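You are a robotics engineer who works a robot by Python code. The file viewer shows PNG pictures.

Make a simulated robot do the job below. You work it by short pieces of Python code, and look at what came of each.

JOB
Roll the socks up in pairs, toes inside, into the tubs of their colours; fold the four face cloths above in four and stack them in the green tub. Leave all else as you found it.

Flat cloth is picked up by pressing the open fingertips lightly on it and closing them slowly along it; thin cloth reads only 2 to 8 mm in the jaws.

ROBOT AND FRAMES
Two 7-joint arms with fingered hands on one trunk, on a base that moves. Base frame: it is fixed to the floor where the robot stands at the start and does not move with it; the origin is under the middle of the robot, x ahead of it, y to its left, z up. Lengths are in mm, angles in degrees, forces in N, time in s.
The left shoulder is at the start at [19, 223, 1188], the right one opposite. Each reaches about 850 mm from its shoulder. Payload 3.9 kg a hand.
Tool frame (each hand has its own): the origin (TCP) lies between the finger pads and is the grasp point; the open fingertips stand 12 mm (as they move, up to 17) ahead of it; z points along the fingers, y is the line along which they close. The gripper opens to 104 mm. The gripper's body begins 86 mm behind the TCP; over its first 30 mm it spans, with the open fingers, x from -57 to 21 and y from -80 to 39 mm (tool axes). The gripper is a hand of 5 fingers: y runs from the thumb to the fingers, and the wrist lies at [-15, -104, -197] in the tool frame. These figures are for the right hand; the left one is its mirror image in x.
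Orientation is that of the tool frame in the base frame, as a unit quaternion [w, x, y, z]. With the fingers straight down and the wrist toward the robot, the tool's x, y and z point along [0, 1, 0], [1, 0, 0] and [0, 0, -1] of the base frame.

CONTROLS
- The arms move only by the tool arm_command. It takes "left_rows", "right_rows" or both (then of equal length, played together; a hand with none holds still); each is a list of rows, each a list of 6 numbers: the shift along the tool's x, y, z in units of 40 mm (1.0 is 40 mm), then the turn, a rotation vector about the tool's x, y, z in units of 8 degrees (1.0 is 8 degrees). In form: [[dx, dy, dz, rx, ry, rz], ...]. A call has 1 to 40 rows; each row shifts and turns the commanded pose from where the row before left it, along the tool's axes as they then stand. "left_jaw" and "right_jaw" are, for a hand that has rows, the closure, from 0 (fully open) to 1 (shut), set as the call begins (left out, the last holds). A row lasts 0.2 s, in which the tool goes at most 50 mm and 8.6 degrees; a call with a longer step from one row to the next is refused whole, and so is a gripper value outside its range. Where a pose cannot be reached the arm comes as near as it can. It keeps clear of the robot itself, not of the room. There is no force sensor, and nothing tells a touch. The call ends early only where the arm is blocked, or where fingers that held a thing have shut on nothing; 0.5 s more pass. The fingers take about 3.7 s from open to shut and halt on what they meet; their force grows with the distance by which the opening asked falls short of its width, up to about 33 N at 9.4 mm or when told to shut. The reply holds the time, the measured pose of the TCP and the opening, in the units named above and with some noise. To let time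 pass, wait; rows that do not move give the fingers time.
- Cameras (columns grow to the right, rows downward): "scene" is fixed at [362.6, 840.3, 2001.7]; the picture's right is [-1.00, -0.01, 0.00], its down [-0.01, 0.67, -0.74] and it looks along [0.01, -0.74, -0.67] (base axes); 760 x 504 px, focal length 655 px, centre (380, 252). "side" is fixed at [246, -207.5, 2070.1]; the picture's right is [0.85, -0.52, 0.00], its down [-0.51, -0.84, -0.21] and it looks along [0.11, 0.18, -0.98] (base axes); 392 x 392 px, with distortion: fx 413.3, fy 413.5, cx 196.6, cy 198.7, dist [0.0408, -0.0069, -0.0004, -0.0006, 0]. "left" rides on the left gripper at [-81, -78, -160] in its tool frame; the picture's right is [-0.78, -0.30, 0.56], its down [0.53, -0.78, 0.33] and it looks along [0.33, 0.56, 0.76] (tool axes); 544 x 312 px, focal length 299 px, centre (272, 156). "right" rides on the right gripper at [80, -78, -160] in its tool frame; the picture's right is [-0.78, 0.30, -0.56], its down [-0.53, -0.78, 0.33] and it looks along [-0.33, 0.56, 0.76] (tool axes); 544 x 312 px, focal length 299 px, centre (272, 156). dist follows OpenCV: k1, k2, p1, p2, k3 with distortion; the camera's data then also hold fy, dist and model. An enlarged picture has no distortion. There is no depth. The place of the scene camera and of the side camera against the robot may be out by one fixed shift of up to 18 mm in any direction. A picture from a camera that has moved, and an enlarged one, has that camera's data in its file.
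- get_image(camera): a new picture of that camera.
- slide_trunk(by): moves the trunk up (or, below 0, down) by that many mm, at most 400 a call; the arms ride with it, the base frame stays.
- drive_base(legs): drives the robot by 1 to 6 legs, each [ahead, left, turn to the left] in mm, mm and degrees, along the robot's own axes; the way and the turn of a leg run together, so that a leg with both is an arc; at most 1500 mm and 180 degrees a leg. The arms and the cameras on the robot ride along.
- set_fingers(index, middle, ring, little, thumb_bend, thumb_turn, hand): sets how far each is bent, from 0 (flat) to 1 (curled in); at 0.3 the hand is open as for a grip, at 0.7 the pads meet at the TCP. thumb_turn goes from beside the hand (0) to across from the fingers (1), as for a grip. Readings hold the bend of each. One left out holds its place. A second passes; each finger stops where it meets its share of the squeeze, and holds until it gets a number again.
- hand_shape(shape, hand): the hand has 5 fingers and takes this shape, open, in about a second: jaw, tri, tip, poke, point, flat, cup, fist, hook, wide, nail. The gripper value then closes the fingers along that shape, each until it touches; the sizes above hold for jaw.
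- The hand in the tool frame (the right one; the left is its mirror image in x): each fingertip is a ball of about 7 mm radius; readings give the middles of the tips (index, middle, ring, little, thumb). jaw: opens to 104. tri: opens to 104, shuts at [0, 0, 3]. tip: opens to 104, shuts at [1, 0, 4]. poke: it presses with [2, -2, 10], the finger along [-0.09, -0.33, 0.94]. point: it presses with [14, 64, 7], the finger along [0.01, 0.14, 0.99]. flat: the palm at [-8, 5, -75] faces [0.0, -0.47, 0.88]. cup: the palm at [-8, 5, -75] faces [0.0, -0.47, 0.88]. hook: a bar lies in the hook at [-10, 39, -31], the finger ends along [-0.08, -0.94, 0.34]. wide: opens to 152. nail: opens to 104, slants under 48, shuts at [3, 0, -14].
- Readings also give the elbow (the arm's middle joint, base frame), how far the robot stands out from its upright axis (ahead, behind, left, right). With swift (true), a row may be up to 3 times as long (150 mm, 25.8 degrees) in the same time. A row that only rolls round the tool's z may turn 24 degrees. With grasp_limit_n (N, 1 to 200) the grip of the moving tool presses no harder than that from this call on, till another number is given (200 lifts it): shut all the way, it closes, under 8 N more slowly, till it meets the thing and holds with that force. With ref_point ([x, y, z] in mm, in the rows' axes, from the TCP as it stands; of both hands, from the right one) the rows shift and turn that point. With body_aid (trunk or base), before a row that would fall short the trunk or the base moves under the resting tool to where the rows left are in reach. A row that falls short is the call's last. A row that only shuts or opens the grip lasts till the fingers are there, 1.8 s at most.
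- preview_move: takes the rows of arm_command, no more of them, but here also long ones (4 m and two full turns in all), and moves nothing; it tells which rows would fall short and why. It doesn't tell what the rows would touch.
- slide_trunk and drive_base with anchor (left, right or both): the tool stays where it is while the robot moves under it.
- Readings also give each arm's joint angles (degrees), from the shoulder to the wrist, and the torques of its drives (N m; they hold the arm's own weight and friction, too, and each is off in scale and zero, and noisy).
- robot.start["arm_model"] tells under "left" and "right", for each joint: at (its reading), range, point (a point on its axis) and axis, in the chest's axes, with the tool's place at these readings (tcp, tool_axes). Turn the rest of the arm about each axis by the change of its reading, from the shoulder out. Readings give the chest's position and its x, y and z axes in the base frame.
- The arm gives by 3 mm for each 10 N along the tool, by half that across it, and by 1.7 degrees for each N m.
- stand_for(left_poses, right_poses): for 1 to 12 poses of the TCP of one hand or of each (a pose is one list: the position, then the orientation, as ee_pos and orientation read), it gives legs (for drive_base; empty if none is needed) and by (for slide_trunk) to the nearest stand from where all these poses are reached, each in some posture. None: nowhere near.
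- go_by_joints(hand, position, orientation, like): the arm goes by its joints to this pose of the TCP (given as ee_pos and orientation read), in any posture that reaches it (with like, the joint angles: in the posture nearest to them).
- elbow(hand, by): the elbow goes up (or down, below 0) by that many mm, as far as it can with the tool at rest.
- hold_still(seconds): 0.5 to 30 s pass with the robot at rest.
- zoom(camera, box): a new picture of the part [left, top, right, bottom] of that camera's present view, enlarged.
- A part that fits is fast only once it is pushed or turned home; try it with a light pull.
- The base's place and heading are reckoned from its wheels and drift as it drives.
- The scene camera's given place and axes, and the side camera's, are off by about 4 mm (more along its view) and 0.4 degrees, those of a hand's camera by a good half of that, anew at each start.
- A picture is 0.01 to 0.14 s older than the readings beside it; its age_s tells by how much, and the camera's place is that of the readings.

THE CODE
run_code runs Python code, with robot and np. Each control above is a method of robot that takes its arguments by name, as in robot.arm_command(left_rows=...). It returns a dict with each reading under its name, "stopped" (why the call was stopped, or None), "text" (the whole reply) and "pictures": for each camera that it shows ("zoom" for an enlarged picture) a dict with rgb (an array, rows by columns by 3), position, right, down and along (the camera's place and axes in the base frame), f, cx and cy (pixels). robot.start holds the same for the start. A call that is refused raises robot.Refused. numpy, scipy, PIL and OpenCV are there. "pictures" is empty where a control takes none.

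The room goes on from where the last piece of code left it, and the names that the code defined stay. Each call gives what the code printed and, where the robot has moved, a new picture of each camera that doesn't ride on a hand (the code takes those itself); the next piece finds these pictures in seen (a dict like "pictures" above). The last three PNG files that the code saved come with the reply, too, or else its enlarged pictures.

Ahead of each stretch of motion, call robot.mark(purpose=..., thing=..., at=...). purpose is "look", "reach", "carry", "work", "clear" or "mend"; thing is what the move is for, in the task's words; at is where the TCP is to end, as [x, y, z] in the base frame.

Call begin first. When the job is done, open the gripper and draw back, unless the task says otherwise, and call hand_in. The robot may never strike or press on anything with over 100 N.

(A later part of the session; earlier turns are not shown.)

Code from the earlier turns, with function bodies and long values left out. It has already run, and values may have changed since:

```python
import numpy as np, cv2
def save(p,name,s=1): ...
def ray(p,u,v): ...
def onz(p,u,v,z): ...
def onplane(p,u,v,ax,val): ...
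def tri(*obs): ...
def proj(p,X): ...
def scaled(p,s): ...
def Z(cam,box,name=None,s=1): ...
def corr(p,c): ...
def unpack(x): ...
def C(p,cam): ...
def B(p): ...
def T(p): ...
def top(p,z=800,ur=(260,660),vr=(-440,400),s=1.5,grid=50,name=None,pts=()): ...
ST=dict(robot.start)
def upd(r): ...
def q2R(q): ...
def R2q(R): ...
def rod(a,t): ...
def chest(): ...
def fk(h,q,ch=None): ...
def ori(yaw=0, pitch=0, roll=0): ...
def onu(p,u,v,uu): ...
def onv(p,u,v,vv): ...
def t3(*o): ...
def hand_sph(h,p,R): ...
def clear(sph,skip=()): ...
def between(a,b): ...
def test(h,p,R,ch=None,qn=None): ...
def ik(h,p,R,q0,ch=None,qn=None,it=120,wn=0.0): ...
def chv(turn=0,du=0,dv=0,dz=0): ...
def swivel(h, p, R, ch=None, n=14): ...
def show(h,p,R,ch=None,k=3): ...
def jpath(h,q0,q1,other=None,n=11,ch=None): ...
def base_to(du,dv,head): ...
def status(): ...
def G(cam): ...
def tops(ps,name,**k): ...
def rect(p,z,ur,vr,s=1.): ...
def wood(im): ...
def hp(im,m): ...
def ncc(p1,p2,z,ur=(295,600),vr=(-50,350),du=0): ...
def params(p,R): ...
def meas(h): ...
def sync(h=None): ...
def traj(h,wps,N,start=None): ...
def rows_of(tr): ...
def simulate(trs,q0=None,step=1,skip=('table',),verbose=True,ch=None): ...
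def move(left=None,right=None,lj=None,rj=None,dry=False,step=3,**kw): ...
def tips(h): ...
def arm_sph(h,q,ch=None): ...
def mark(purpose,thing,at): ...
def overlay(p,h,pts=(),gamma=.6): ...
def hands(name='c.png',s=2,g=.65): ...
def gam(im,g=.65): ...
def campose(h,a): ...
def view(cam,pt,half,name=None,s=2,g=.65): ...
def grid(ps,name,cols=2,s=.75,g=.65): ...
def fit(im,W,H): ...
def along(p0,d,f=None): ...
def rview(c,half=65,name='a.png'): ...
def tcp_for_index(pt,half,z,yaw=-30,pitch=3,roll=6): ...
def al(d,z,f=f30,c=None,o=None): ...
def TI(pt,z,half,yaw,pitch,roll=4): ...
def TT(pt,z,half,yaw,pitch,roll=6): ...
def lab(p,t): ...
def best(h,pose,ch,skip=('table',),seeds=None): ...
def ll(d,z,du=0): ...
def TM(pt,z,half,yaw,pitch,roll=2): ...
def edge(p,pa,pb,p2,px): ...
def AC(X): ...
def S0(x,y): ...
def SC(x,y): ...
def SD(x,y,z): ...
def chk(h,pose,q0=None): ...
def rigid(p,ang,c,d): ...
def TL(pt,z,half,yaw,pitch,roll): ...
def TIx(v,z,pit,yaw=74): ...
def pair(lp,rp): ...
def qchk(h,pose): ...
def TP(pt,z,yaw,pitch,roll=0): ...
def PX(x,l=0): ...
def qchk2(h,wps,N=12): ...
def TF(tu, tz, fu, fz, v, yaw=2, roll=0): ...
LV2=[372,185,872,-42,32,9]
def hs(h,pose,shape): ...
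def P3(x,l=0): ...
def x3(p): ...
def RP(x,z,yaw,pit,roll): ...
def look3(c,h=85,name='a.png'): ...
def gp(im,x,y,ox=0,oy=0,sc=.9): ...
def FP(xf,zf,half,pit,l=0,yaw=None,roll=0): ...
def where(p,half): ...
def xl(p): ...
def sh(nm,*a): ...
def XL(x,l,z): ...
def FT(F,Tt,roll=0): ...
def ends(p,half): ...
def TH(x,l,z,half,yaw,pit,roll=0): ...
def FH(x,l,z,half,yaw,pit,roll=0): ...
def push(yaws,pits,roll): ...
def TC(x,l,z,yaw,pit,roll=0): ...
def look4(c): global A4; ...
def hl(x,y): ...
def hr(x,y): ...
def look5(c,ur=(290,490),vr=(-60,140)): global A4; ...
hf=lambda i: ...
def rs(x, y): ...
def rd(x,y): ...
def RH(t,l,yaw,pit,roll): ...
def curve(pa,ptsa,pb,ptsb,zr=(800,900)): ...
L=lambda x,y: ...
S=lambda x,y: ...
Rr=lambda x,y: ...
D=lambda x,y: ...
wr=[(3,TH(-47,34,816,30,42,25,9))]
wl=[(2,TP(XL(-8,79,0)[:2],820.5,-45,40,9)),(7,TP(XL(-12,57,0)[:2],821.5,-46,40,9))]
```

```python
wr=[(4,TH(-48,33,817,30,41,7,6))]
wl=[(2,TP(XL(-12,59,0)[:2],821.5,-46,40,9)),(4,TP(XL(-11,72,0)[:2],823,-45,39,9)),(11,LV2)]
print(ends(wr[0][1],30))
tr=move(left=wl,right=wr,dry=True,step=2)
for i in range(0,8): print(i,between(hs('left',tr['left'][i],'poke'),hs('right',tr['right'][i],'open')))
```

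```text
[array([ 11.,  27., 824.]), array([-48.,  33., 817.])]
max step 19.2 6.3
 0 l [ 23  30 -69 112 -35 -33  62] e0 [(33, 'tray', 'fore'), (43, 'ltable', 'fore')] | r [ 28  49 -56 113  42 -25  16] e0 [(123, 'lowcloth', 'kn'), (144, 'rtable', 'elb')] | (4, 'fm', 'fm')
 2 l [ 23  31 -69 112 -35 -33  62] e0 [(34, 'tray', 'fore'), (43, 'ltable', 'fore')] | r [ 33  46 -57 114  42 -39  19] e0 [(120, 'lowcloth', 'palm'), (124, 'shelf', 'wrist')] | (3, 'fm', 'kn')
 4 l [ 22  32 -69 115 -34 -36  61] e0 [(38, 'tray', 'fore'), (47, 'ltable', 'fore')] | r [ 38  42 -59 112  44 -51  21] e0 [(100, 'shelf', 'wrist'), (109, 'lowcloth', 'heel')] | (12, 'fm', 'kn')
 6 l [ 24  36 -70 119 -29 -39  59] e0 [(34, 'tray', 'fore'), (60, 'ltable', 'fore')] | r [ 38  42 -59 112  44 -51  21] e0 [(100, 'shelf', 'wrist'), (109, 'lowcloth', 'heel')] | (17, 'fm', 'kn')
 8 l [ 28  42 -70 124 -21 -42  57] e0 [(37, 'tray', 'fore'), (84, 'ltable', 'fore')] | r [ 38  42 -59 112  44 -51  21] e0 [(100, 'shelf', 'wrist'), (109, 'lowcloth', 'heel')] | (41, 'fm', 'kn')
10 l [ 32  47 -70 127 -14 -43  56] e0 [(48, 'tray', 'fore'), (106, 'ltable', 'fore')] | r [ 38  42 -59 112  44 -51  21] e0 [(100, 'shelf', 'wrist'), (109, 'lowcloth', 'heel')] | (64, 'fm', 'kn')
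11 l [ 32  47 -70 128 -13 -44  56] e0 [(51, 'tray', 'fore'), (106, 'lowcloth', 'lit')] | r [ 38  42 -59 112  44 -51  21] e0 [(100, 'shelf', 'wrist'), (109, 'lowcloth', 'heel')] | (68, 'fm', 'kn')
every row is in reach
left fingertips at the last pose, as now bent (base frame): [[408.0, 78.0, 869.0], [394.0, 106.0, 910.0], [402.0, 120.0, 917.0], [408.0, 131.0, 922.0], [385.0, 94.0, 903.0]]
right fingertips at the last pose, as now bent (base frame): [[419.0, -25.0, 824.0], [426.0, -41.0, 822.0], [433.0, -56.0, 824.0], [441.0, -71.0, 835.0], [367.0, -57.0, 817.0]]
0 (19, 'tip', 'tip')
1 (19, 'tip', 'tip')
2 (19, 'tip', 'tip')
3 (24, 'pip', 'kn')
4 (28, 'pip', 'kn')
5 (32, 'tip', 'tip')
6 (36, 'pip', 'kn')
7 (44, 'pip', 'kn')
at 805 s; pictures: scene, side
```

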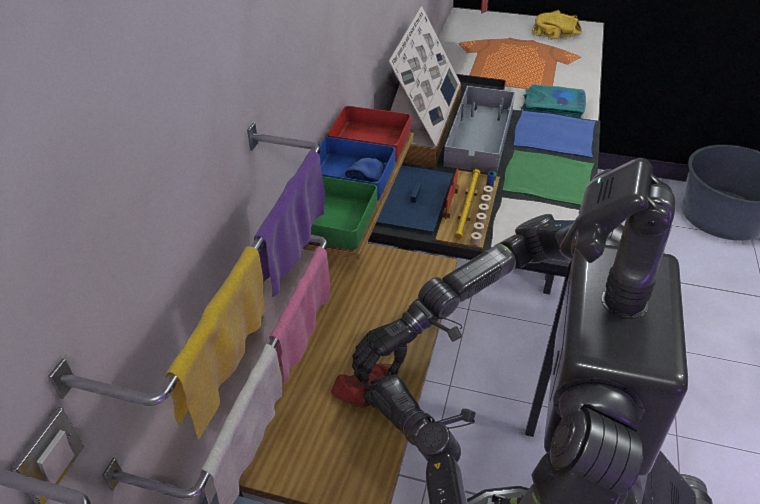

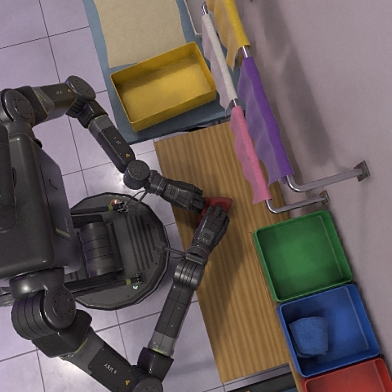

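```python
LV3=[362,200,874,-42,32,9]
wl=[(2,TP(XL(-12,59,0)[:2],821.5,-46,40,9)),(4,TP(XL(-11,72,0)[:2],823,-45,39,9)),(11,LV3)]
print(clear(qchk2('left',wl,11)[1],('table',))[:2])
mark('mend','red socks',wr[-1][1])
r=move(left=wl,right=wr)
print(xl(tips('right')[0]),xl(tips('right')[4]))
a,s,l,b=look3((395,65,820),55)
```

```text
[(57, 'tray', 'fore'), (112, 'lowcloth', 'lit')]
left at [363.  200.6 873.3 -42.3  32.1   8.8] off [ 1.   0.6 -0.7 -0.3  0.1 -0.2] gap 0.0 elb [ 101.  602. 1000.]
right at [391.7  61.2 824.3  40.8   7.1   5.8] off [-1.8 -0.2  0.5 -0.2  0.1 -0.2] gap 46.3 elb [ 143. -296.  989.]
[ 11.  34. 824.] [-50.  35. 818.]
at 807 s; pictures: scene, side, a.png
```

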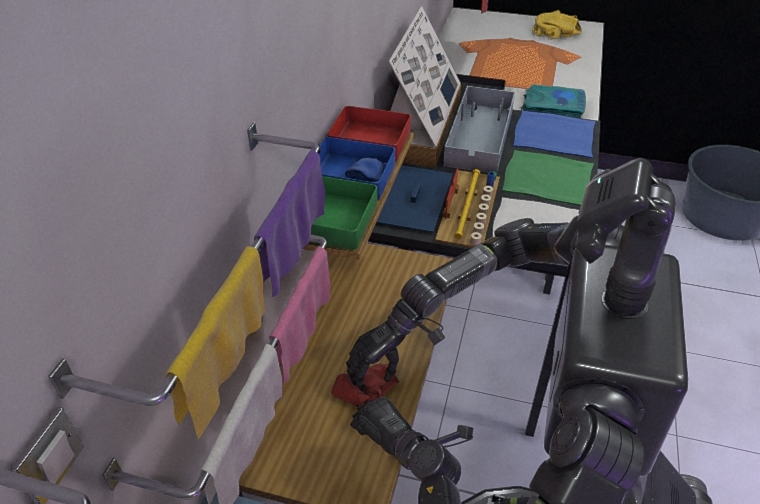

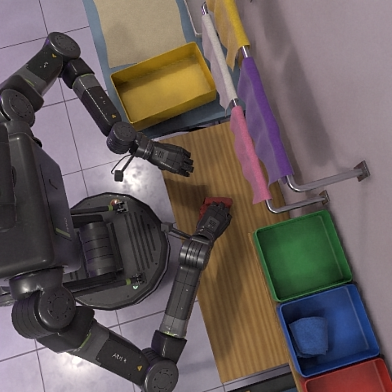

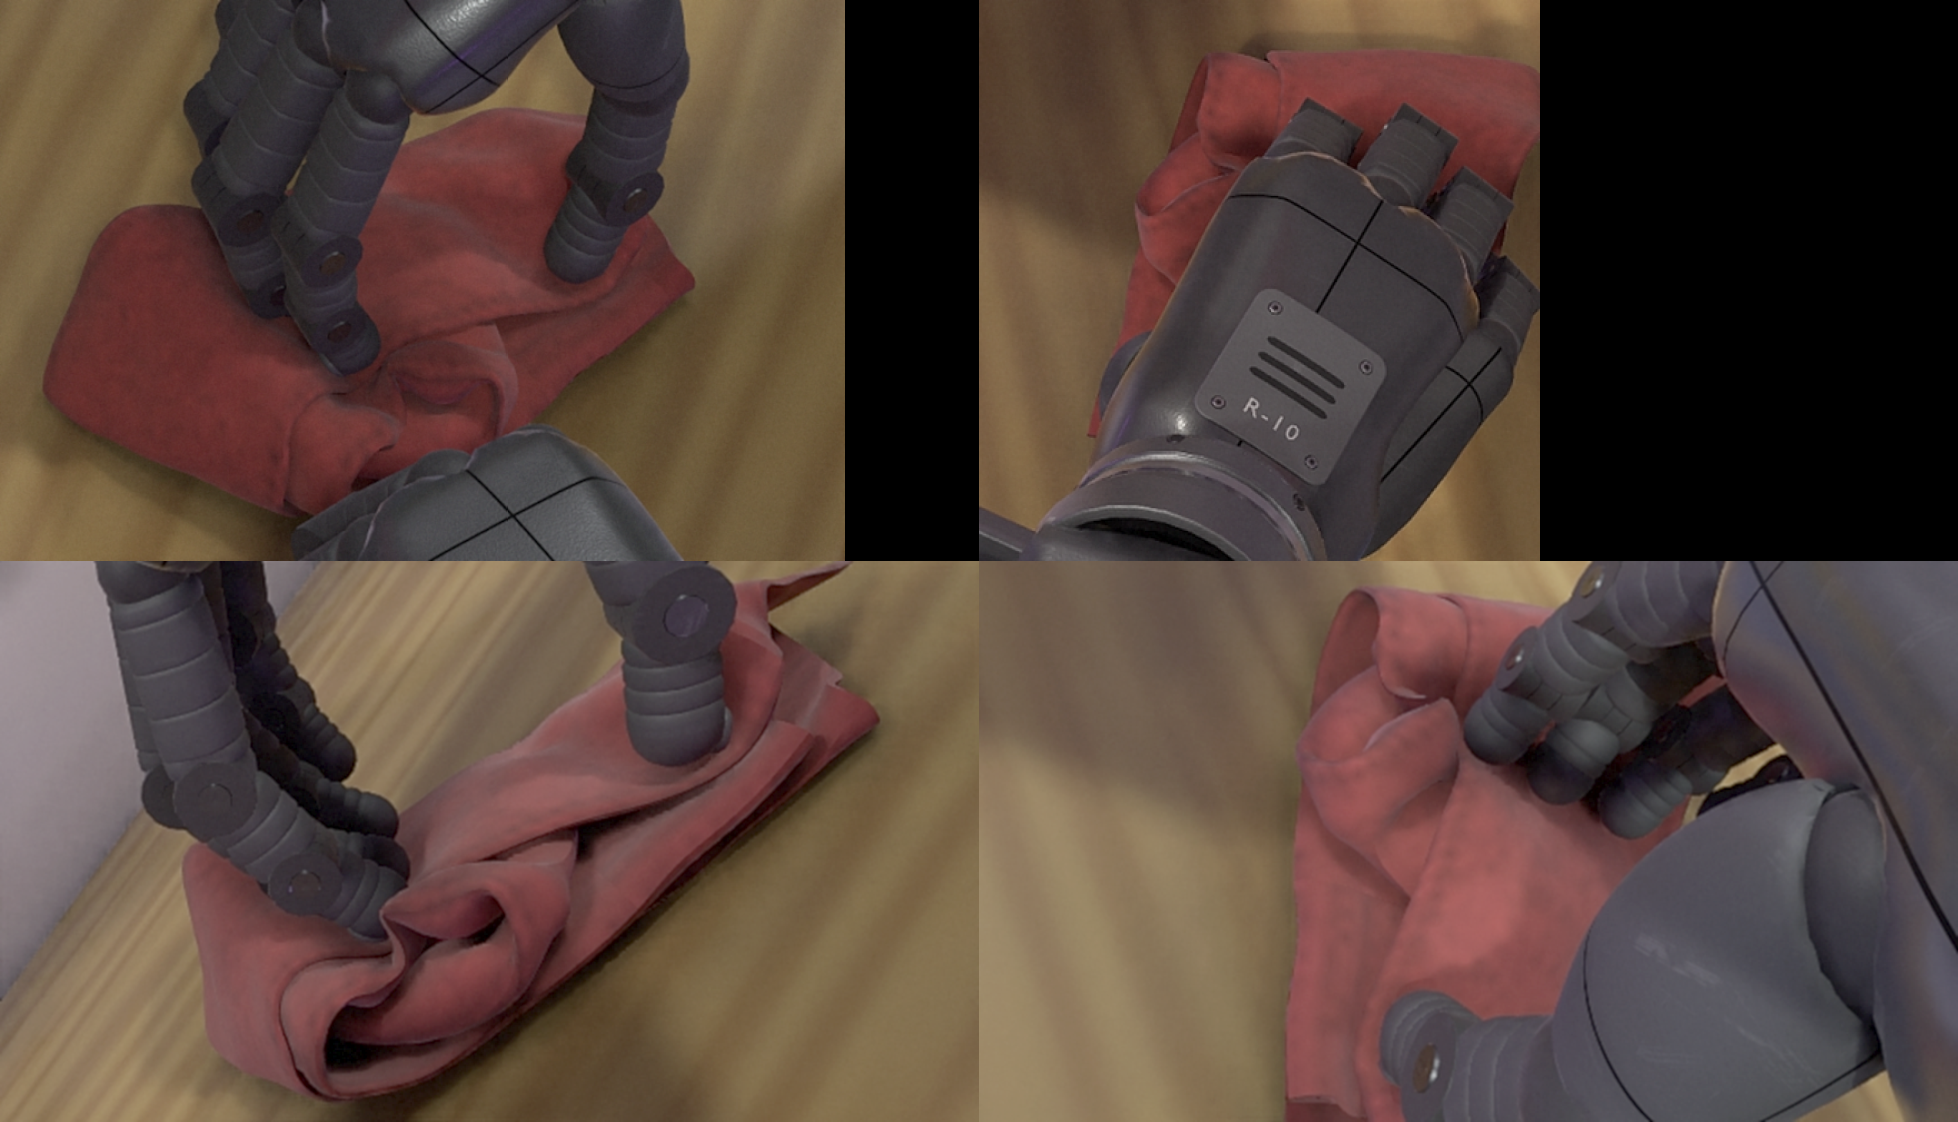

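```python
w=[(1,FH(11,27,823.5,30,41,7,6)),(5,FH(11,27,823,22.5,42,8.5,5)),(9,FH(11,27,823.5,15.5,43,12,4)),(10,FH(11,27,824,14.5,43,13,4))]
for (k,p),h in zip(w,(30,22.5,15.5,14.5)):print(np.round(p,1),ends(p,h))
mark('mend','red socks',w[-1][1])
r=move(right=w,rj=0.86,grasp_limit_n=5)
print(xl(tips('right')[0]),xl(tips('right')[4]))
a,s,l,b=look3((402,70,822),50)
```

```text
[393.2  61.4 823.1  41.    7.    6. ] [array([ 11.,  27., 824.]), array([-48.,  33., 816.])]
[399.   66.  822.9  42.    8.5   5. ] [array([ 11.,  27., 823.]), array([-33.,  31., 816.])]
[404.3  70.5 823.5  43.   12.    4. ] [array([ 11.,  27., 824.]), array([-19.,  29., 817.])]
[405.   71.1 823.9  43.   13.    4. ] [array([ 11.,  27., 824.]), array([-17.,  29., 817.])]
right at [403.3  70.5 824.2  42.7  13.2   4. ] off [-1.8 -0.6  0.3 -0.3  0.2 -0. ] gap 10.1 elb [ 137. -294.  983.]
[  5.  34. 824.] [-19.  31. 818.]
at 811 s; pictures: scene, side, a.png
```

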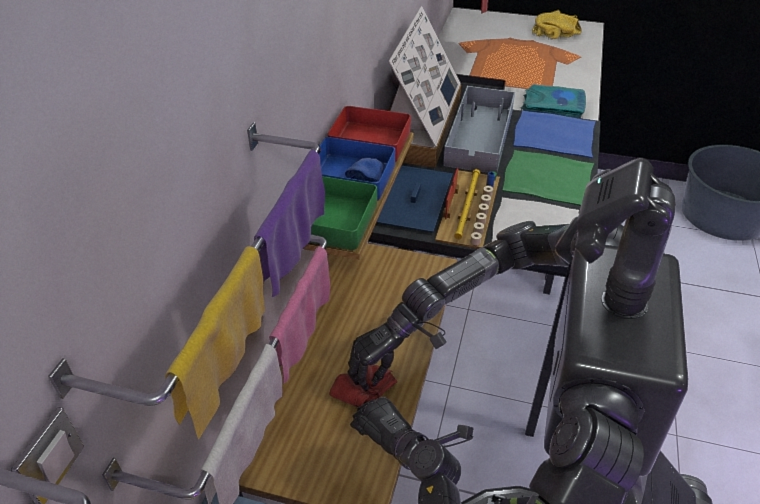

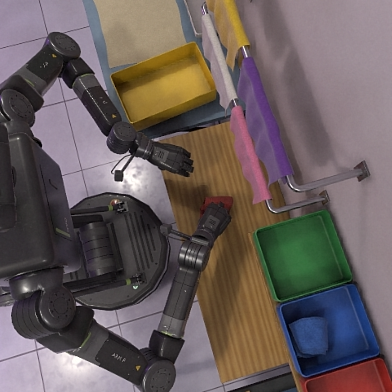

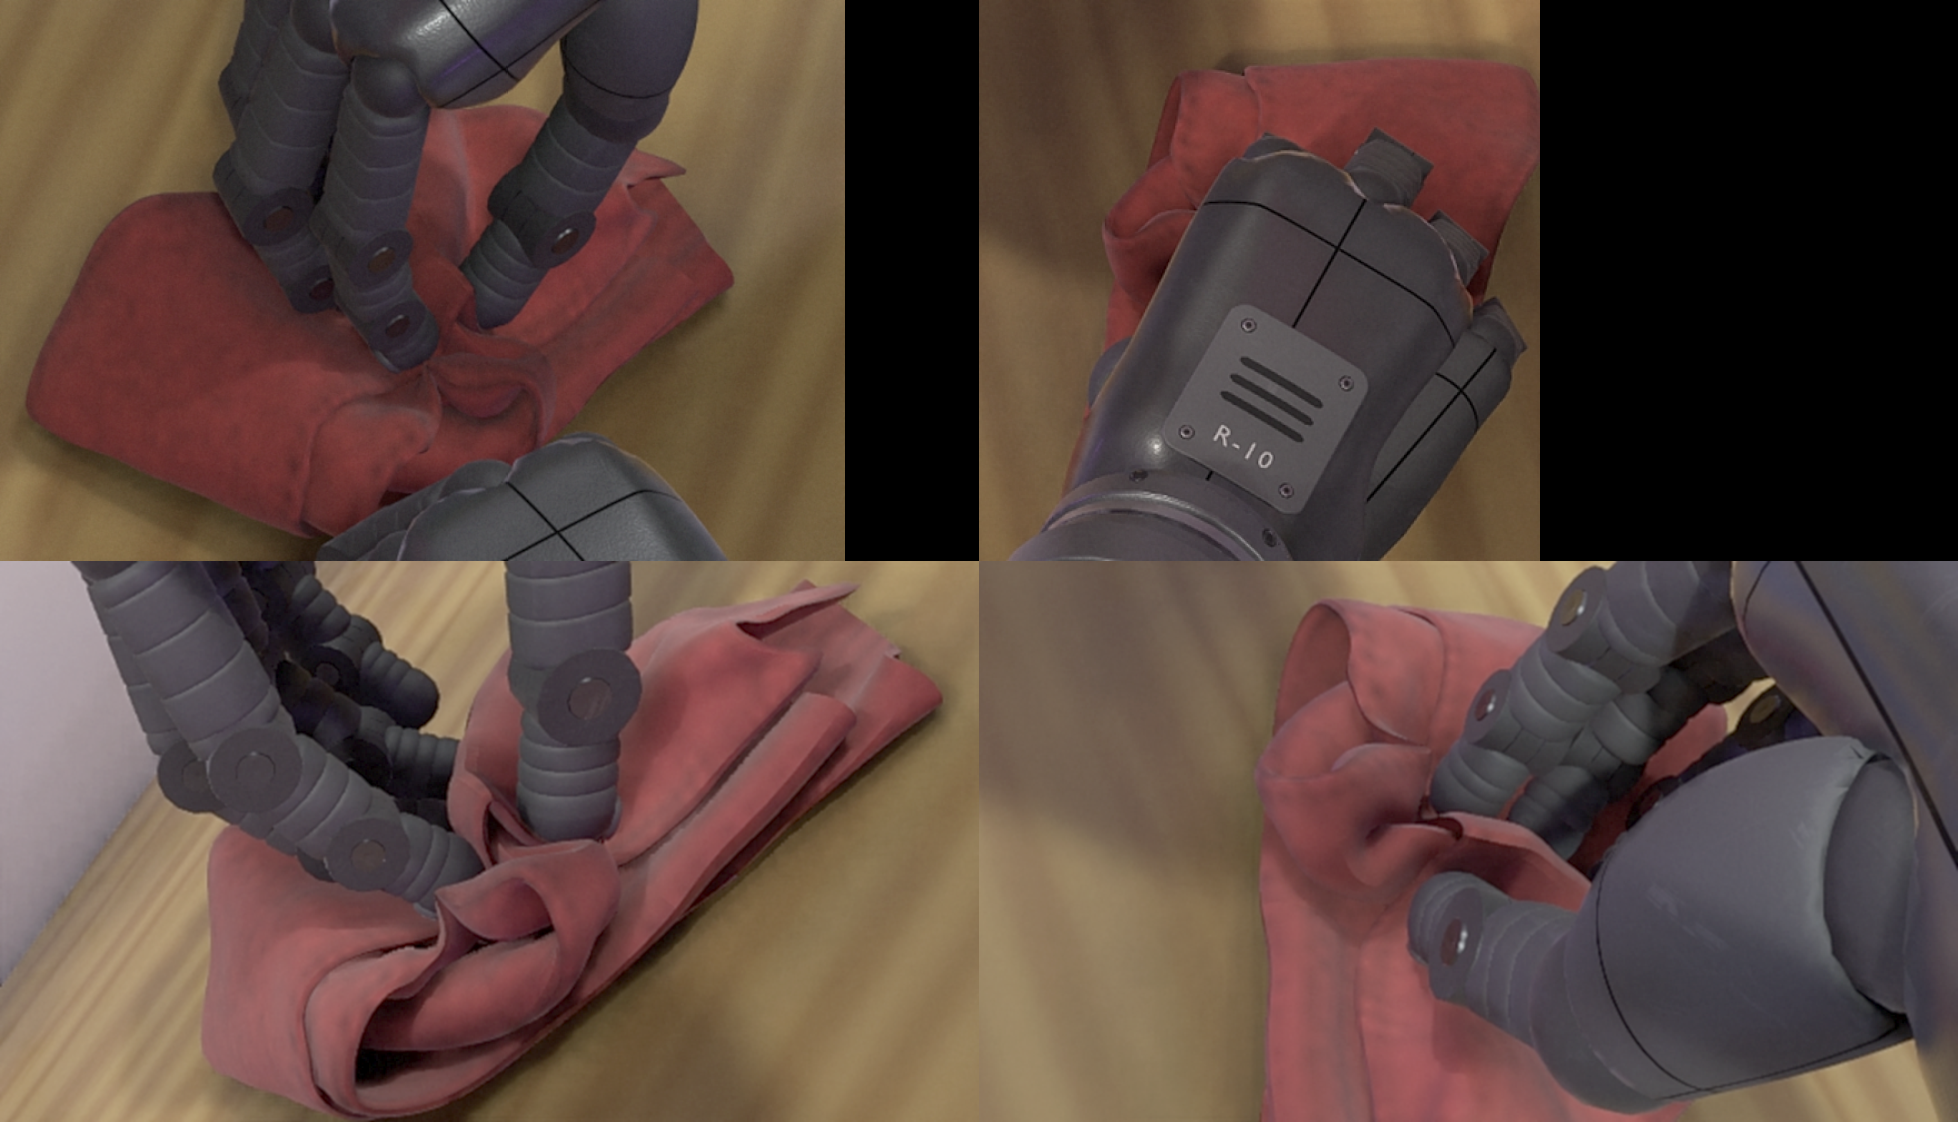

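```python
c=XL(-10,40,822)
b2=view('right',c,26);l2=view('left',c,22)
grid([l2,b2],'a.png',cols=2,s=.9,g=.5)
```

```text
at 811 s; pictures: a.png
```

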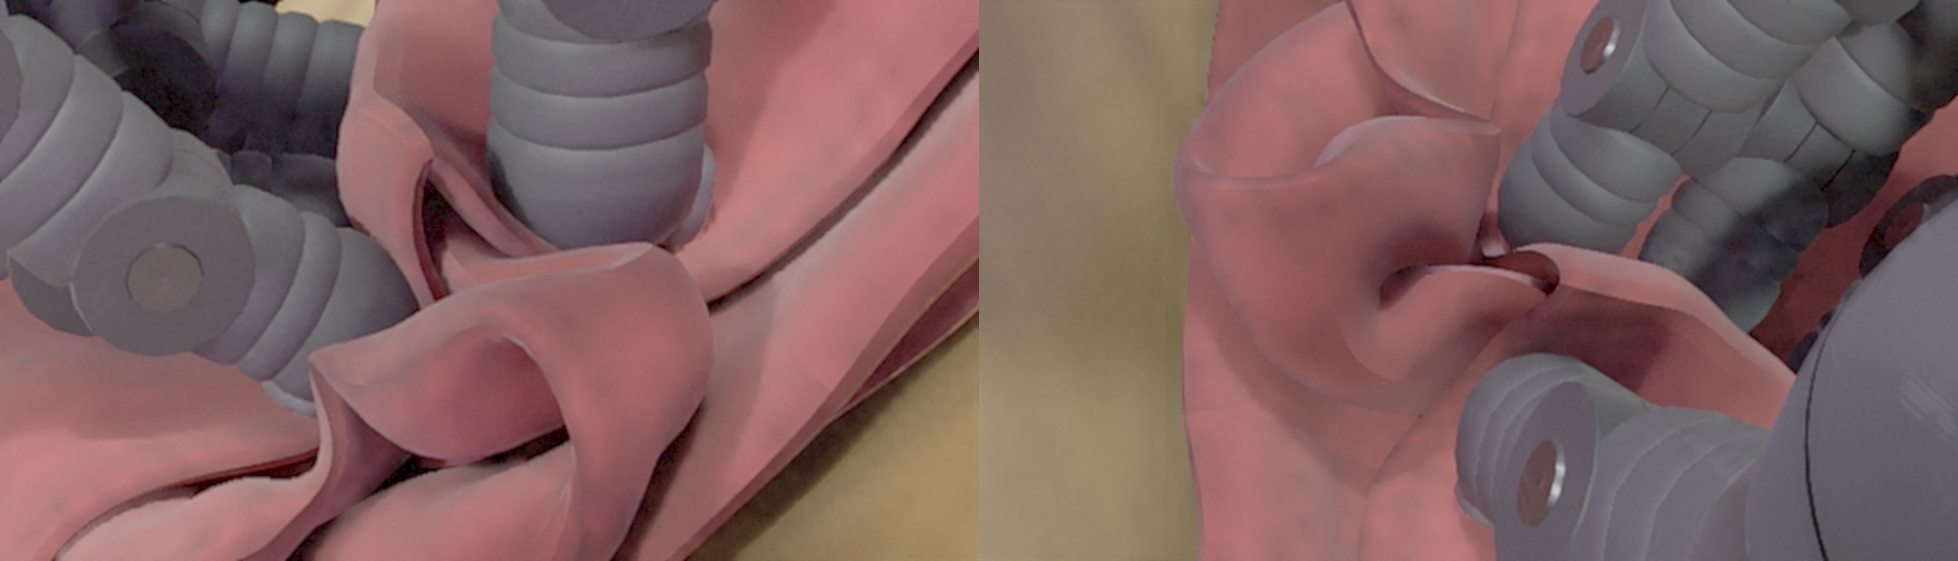

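```python
w=[(3,FH(10,27,823.5,11,43,14,4)),(4,FH(10,27,823.5,11,43,14,4))]
r=move(right=w,rj=1.0,grasp_limit_n=5)
print(ST['right_fingertips'])
w=[(5,TC(2,27,858,43,24,2))]
mark('mend','red socks',w[-1][1])
r=move(right=w)
print(ST['right_fingertips'])
a,s,l,b=look3((402,70,835),62)
```

```text
right at [405.2  72.6 824.   42.8  14.2   4.1] off [-1.6 -0.1 -0.  -0.2  0.2  0.1] gap 2.9 elb [ 134. -294.  981.]
[[5.1, 7.7, 4.8], [-11.2, 7.8, 3.6], [-27.3, 2.0, -0.1], [-42.3, 4.1, -11.8], [-0.2, -9.4, 2.3]]
right at [407.9  74.7 858.   43.2  23.9   1.7] off [-1.7 -0.2  0.   0.2 -0.1 -0.3] gap 2.4 elb [ 114. -304.  978.]
[[5.9, 7.3, 4.0], [-10.9, 6.8, 3.4], [-27.8, 1.3, 0.0], [-42.6, 3.1, -11.3], [-0.3, -10.8, 3.2]]
at 814 s; pictures: scene, side, a.png
```

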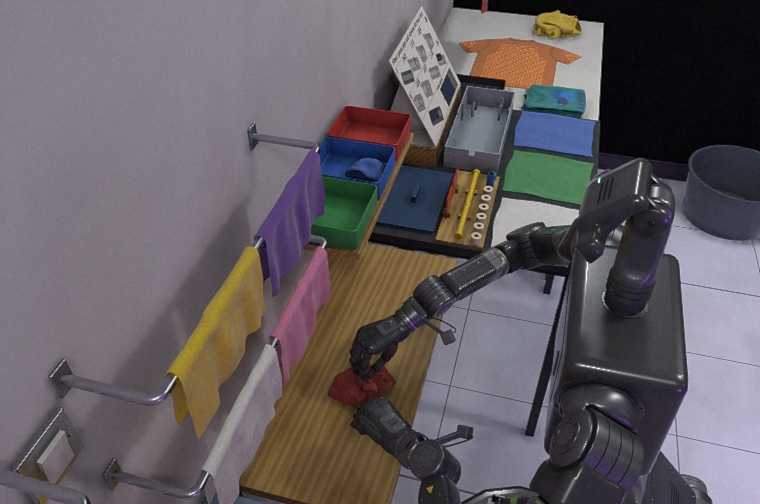

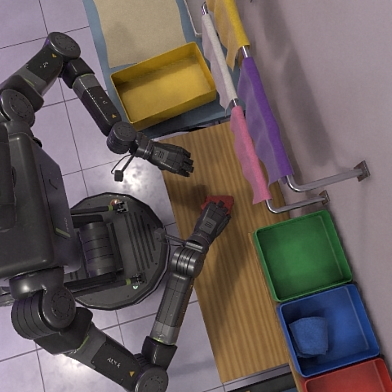

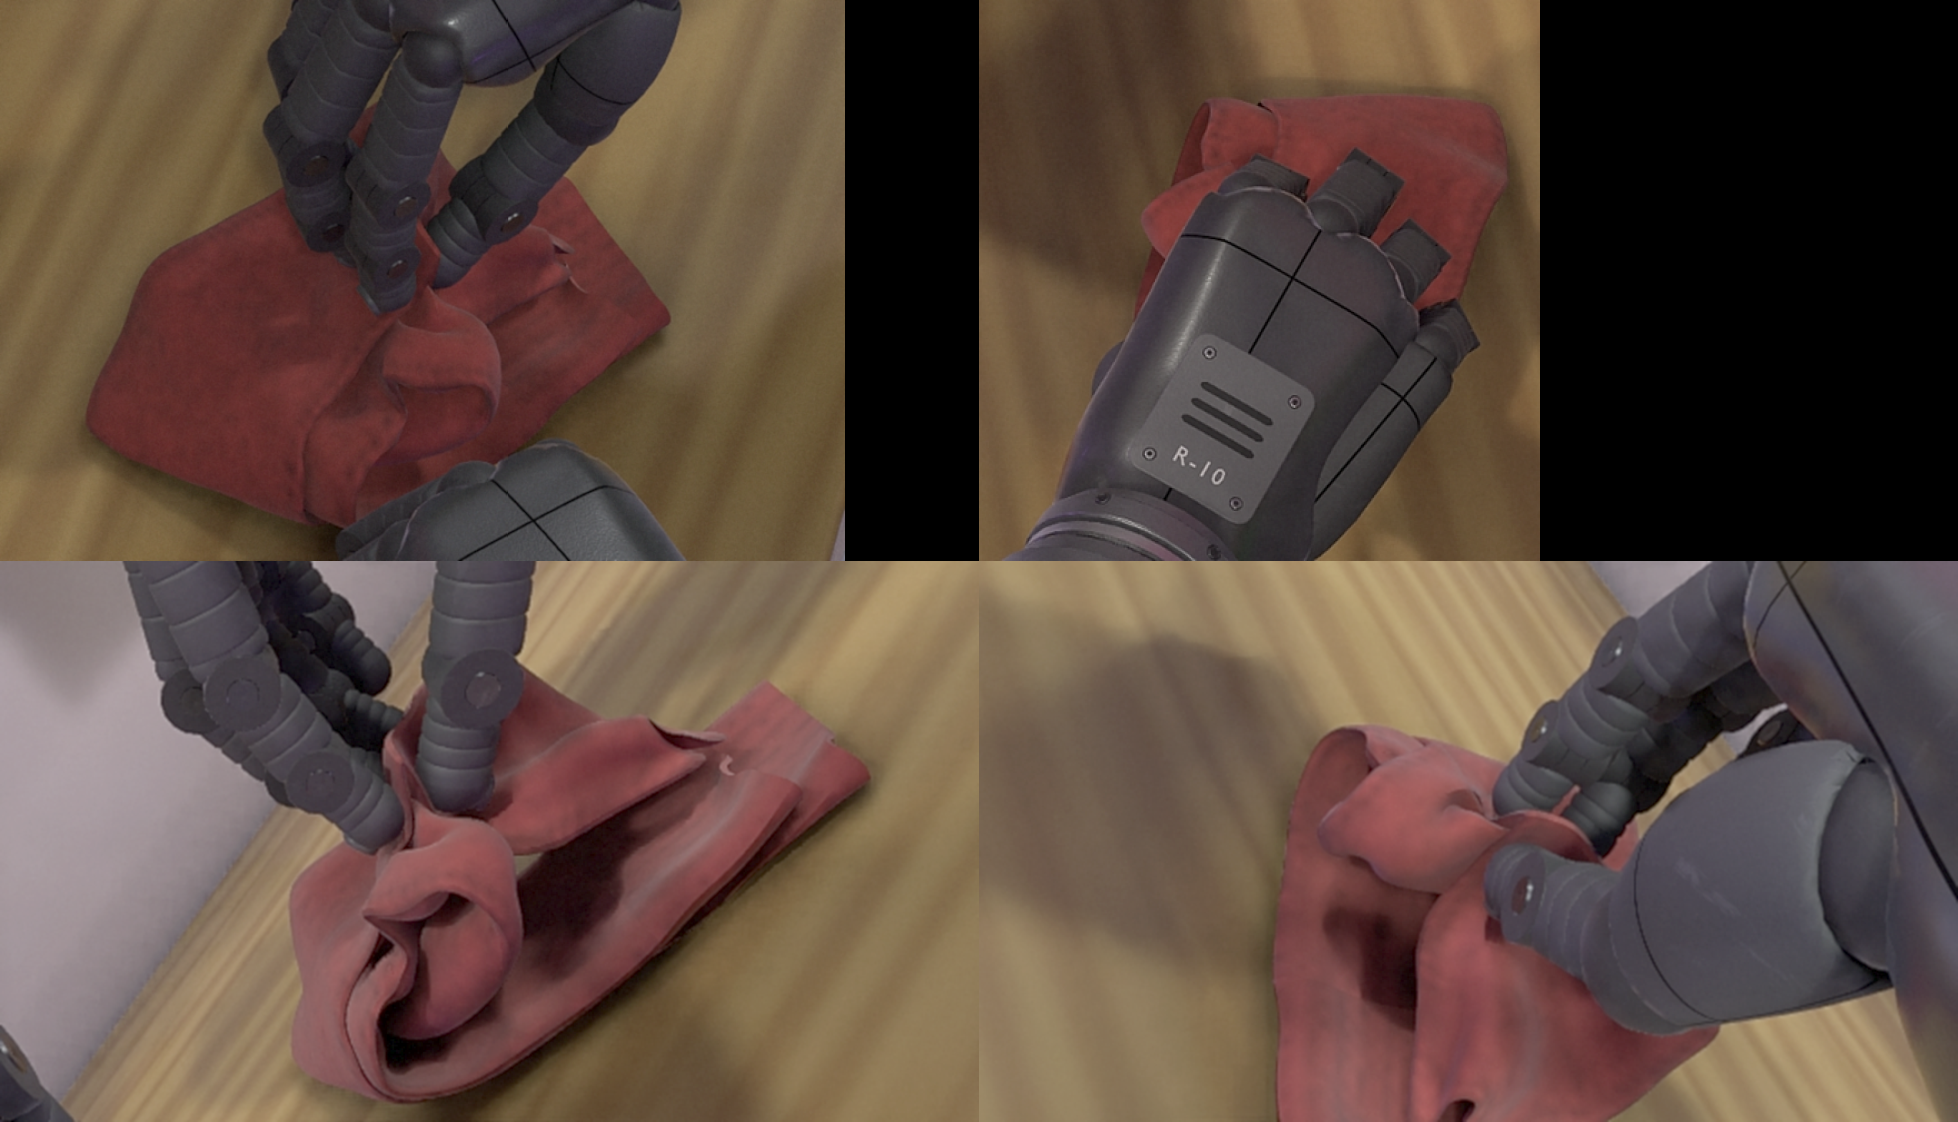

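```python
L=lambda x,y:gp(l,x,y,0,562);S=lambda x,y:gp(a,x,y,0,0);Rr=lambda x,y:gp(b,x,y,979,562);D=lambda x,y:gp(s,x,y,979,0)
sh('A tip far',L(724,738),S(570,250))
sh('A tip near',L(705,756),S(562,270))
sh('A near cuff',L(870,770),S(670,320))
sh('fold near',L(385,1090),D(1205,102),Rr(1330,732))
sh('fold far',L(295,880),S(150,265),D(1505,175))
print(xl(tips('right')[0]),xl(tips('right')[4]))
w=[(8,TC(45,25,872,40,66,0))]
tr=move(right=w,dry=True,step=2)
print(clear(qchk2('right',w,8)[1],())[:3])
```

```text
A tip far [372.  35. 819.] [-53.  27. 819.] [2.3, 2.3]
A tip near [372.  42. 821.] [-48.  32. 821.] [2.8, 2.8]
A near cuff [343.  42. 809.] [-67.  53. 809.] [2.3, 2.3]
fold near [403. 128. 823.] [ 36.  68. 823.] [1.2, 1.1, 1.3]
fold far [473.  80. 839.] [ 49. -16. 839.] [6.0, 4.3, 2.6]
[  9.  34. 858.] [ -8.  29. 851.]
max step 8.3 7.8
 0 r [ 30  44 -53 116  32 -36  21] e0 [(89, 'lowcloth', 'kn'), (118, 'shelf', 'heel')] | (77, 'fm', 'fm')
 2 r [ 25  43 -51 116  27 -29  22] e0 [(90, 'lowcloth', 'kn'), (127, 'shelf', 'heel')] | (76, 'fm', 'fm')
 4 r [ 15  38 -43 111  15 -11  22] e0 [(85, 'lowcloth', 'lit'), (140, 'rtable', 'elb')] | (74, 'fm', 'fm')
 6 r [  8  29 -37 103   9   8  18] e0 [(83, 'lowcloth', 'lit'), (154, 'shelf', 'kn')] | (73, 'fm', 'fm')
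 8 r [  7  26 -36  98   8  17  16] e0 [(83, 'lowcloth', 'lit'), (158, 'shelf', 'kn')] | (72, 'fm', 'fm')
every row is in reach
right fingertips at the last pose, as now bent (base frame): [[454.0, -7.0, 877.0], [461.0, -22.0, 877.0], [463.0, -40.0, 873.0], [460.0, -58.0, 880.0], [449.0, -16.0, 861.0]]
[(15, 'table', 'wrist'), (83, 'lowcloth', 'lit'), (158, 'shelf', 'kn')]
at 816 s; pictures: scene, side
```

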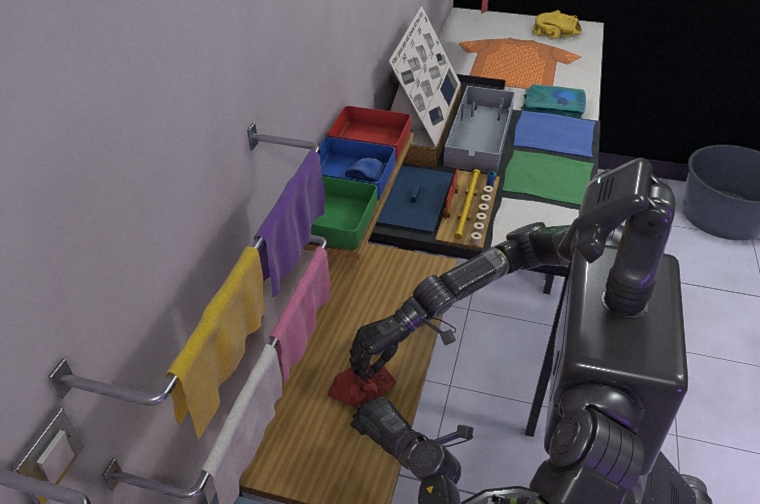

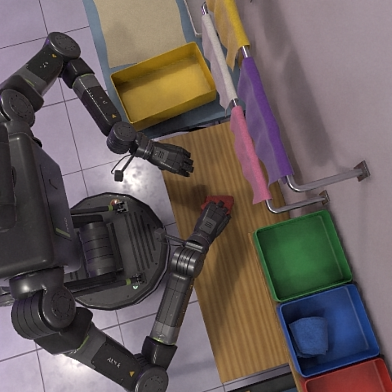

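```python
w=[(4,TC(22,26,873,42,42,1)),(9,TC(48,24,876,40,58,0))]
tr=move(right=w,dry=True,step=3)
print(clear(qchk2('right',w,9)[1],())[:3])
mark('mend','red socks',w[-1][1])
r=move(right=w)
a,s,l,b=look3((428,92,838),62)
```

```text
max step 8.3 6.0
 0 r [ 30  44 -53 116  32 -36  21] e0 [(89, 'lowcloth', 'kn'), (118, 'shelf', 'heel')] | (77, 'fm', 'fm')
 3 r [ 21  42 -47 115  22 -22  22] e0 [(81, 'lowcloth', 'lit'), (129, 'shelf', 'palm')] | (74, 'fm', 'fm')
 6 r [ 13  34 -41 109  13  -6  20] e0 [(74, 'lowcloth', 'lit'), (143, 'shelf', 'palm')] | (73, 'fm', 'fm')
 9 r [  9  28 -37 104  10   3  18] e0 [(73, 'lowcloth', 'lit'), (150, 'shelf', 'kn')] | (70, 'fm', 'kn')
every row is in reach
right fingertips at the last pose, as now bent (base frame): [[458.0, -6.0, 880.0], [465.0, -21.0, 880.0], [466.0, -39.0, 877.0], [464.0, -57.0, 885.0], [451.0, -15.0, 865.0]]
[(38, 'table', 'thm'), (73, 'lowcloth', 'lit'), (150, 'shelf', 'kn')]
right at [ 4.406e+02  1.064e+02  8.760e+02  4.040e+01  5.790e+01 -6.000e-01] off [-2.6 -0.   0.   0.4 -0.1 -0.6] gap 2.2 elb [  39. -233.  899.]
at 818 s; pictures: scene, side, a.png
```

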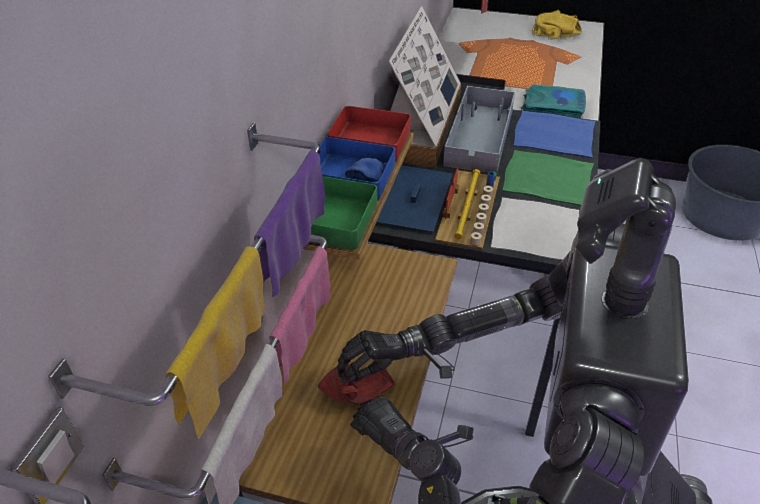

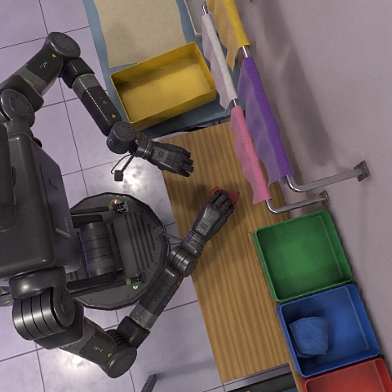

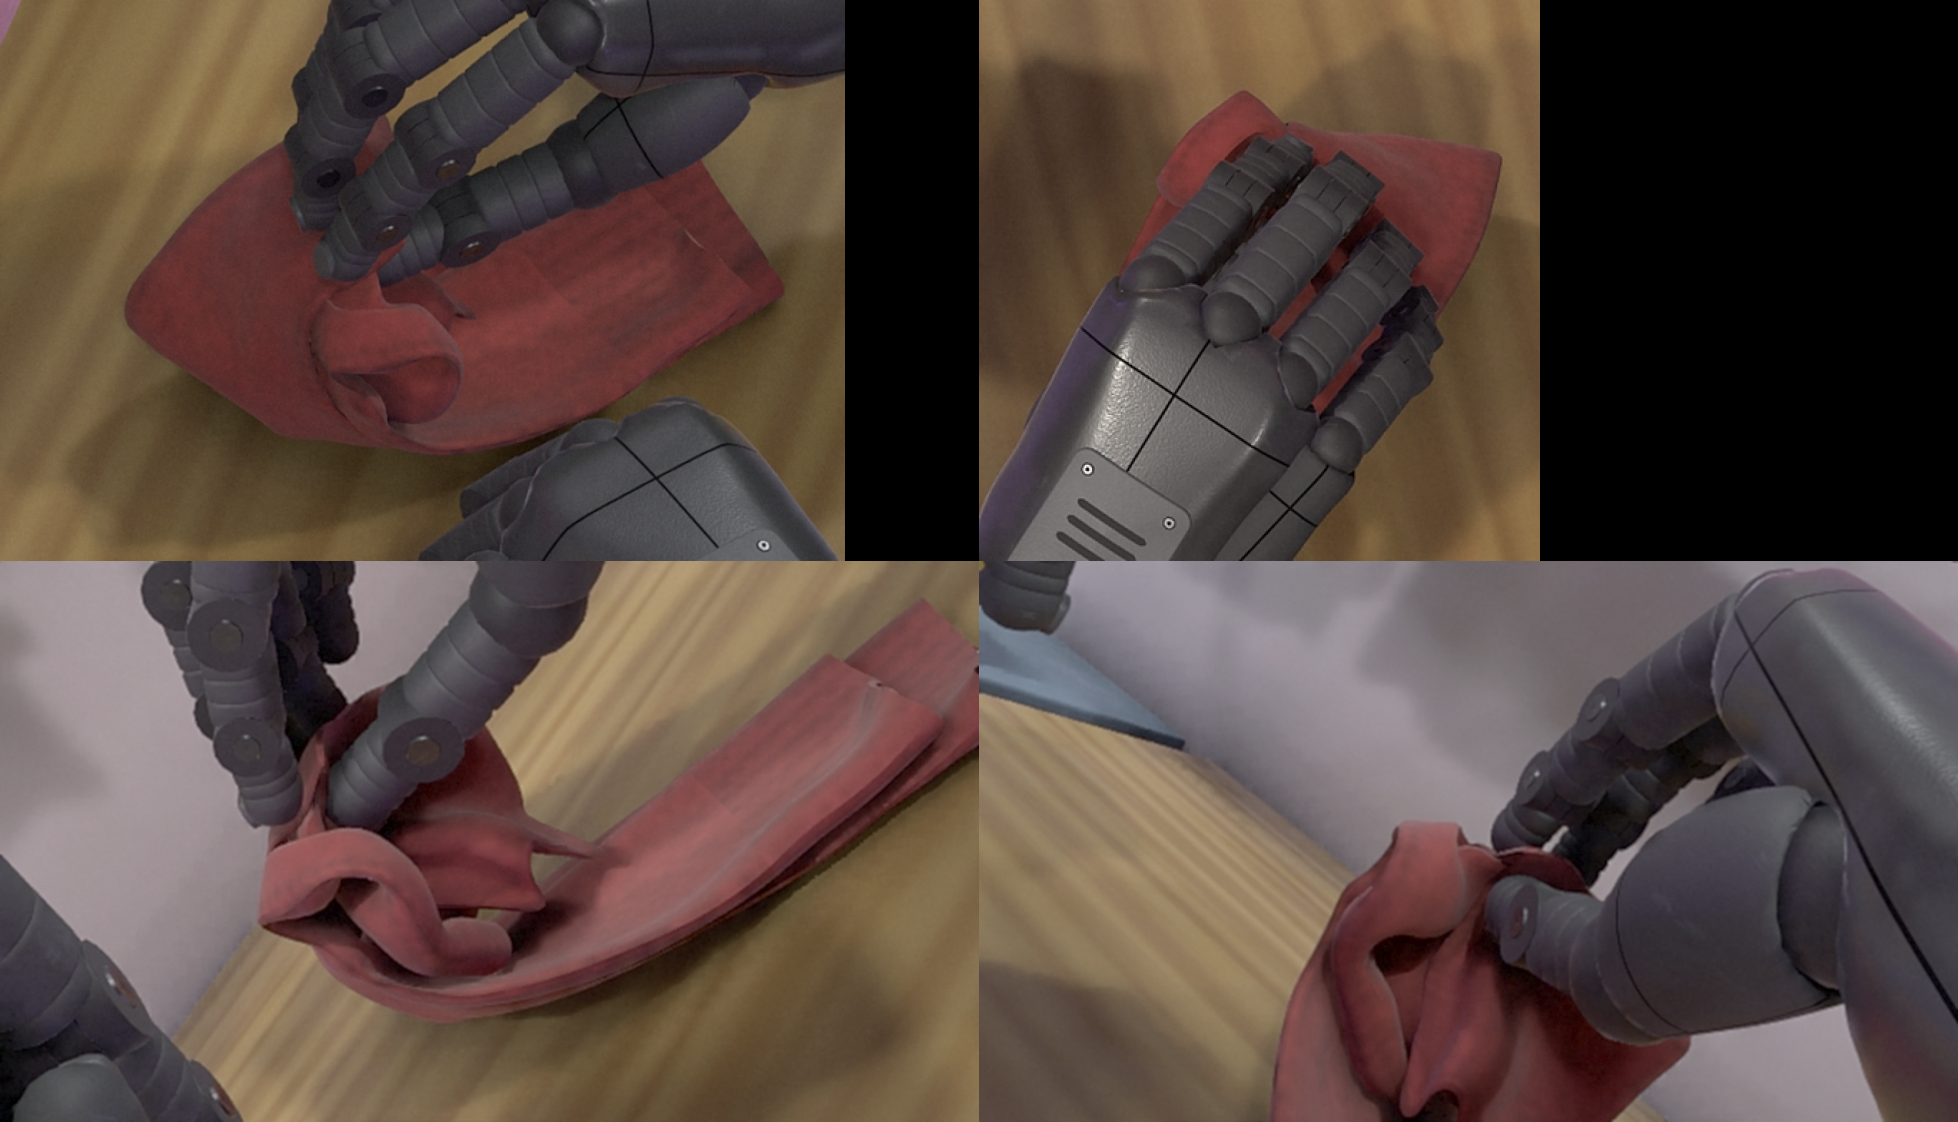

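```python
L=lambda x,y:gp(l,x,y,0,562);S=lambda x,y:gp(a,x,y,0,0);Rr=lambda x,y:gp(b,x,y,979,562);D=lambda x,y:gp(s,x,y,979,0)
sh('A tip far',L(603,853),S(472,317))
sh('A tip near',L(545,908),Rr(1408,1115))
sh('B tip',L(505,950),Rr(1390,1100))
sh('A near cuff',L(979,745),S(784,290))
sh('B near cuff',L(942,718),S(752,292))
print(xl(tips('right')[0]),xl(tips('right')[4]))
c=XL(30,30,828)
b2=view('right',c,42);l2=view('left',c,34)
grid([l2,b2],'a.png',cols=2,s=.9,g=.45)
```

```text
A tip far [419.  82. 818.] [ 14.  25. 818.] [3.0, 3.0]
A tip near [427.  94. 818.] [ 28.  27. 818.] [0.9, 0.9]
B tip [440. 102. 813.] [ 43.  23. 813.] [1.5, 1.5]
A near cuff [344.  54. 812.] [-58.  61. 812.] [1.8, 1.8]
B near cuff [350.  55. 816.] [-53.  57. 816.] [2.2, 2.2]
[ 54.  31. 880.] [ 44.  26. 866.]
at 818 s; pictures: a.png
```

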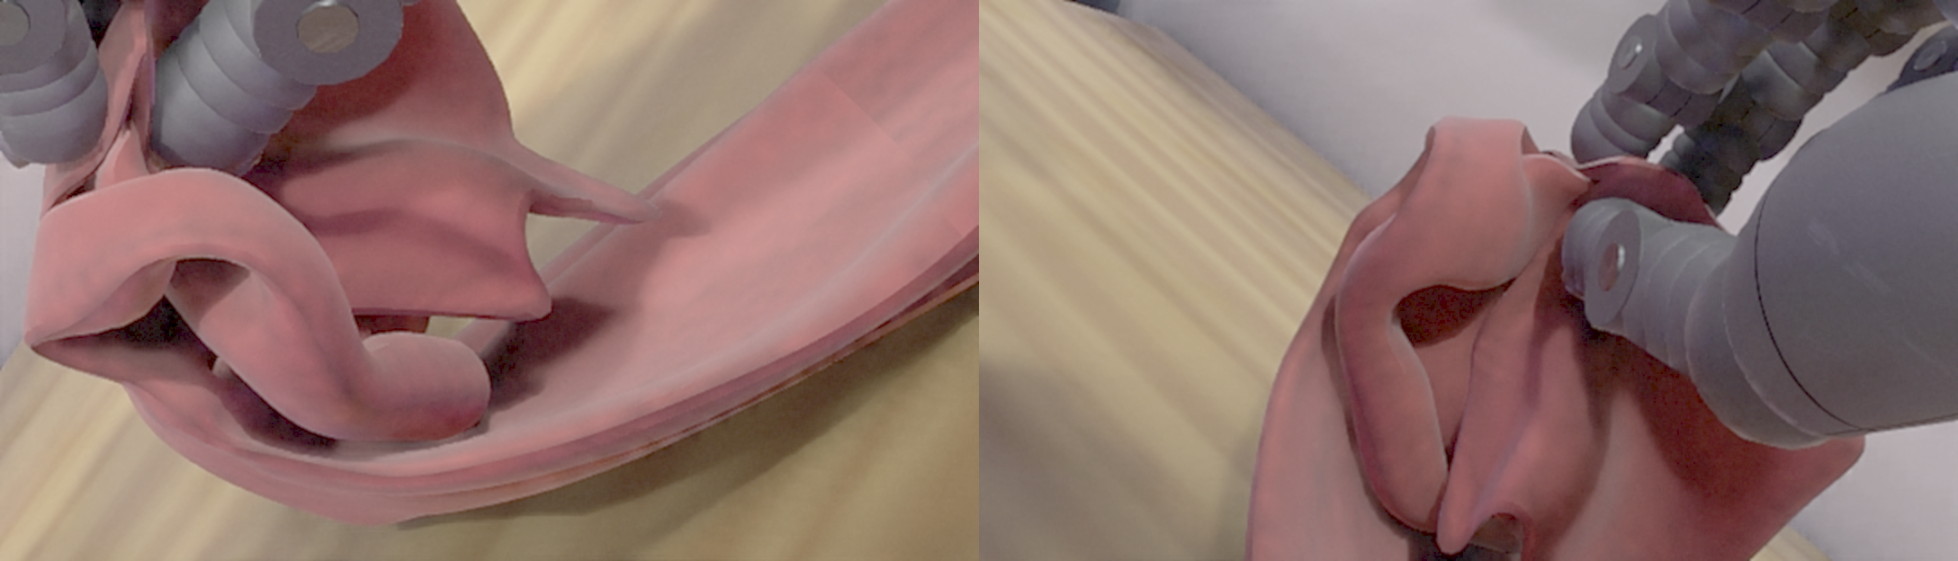

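```python
w=[(2,TC(44,24,863,40,59,0)),(5,TC(22,24,862,40,59,0)),(8,TC(-2,25,852,40,54,0))]
tr=move(right=w,dry=True,step=4)
print(clear(qchk2('right',w,8)[1],())[:3])
mark('mend','red socks',w[-1][1])
r=move(right=w)
a,s,l,b=look3((415,85,828),58)
```

```text
max step 10.9 2.4
 0 r [  9  28 -37 104  10   3  18] e0 [(73, 'lowcloth', 'lit'), (150, 'shelf', 'kn')] | (70, 'fm', 'kn')
 4 r [  6  30 -36 103  10   8  17] e0 [(91, 'lowcloth', 'lit'), (158, 'shelf', 'kn')] | (76, 'fm', 'fm')
 8 r [  3  35 -35 108  11   4  18] e0 [(108, 'lowcloth', 'lit'), (143, 'rtable', 'elb')] | (87, 'fm', 'fm')
every row is in reach
right fingertips at the last pose, as now bent (base frame): [[415.0, -31.0, 855.0], [422.0, -46.0, 855.0], [423.0, -65.0, 853.0], [422.0, -82.0, 862.0], [408.0, -41.0, 842.0]]
[(18, 'table', 'thm'), (108, 'lowcloth', 'lit'), (143, 'rtable', 'elb')]
right at [4.069e+02 7.030e+01 8.519e+02 3.980e+01 5.420e+01 2.000e-01] off [-1.5 -0.3 -0.1 -0.2  0.2  0.2] gap 2.2 elb [   7. -265.  914.]
at 821 s; pictures: scene, side, a.png
```

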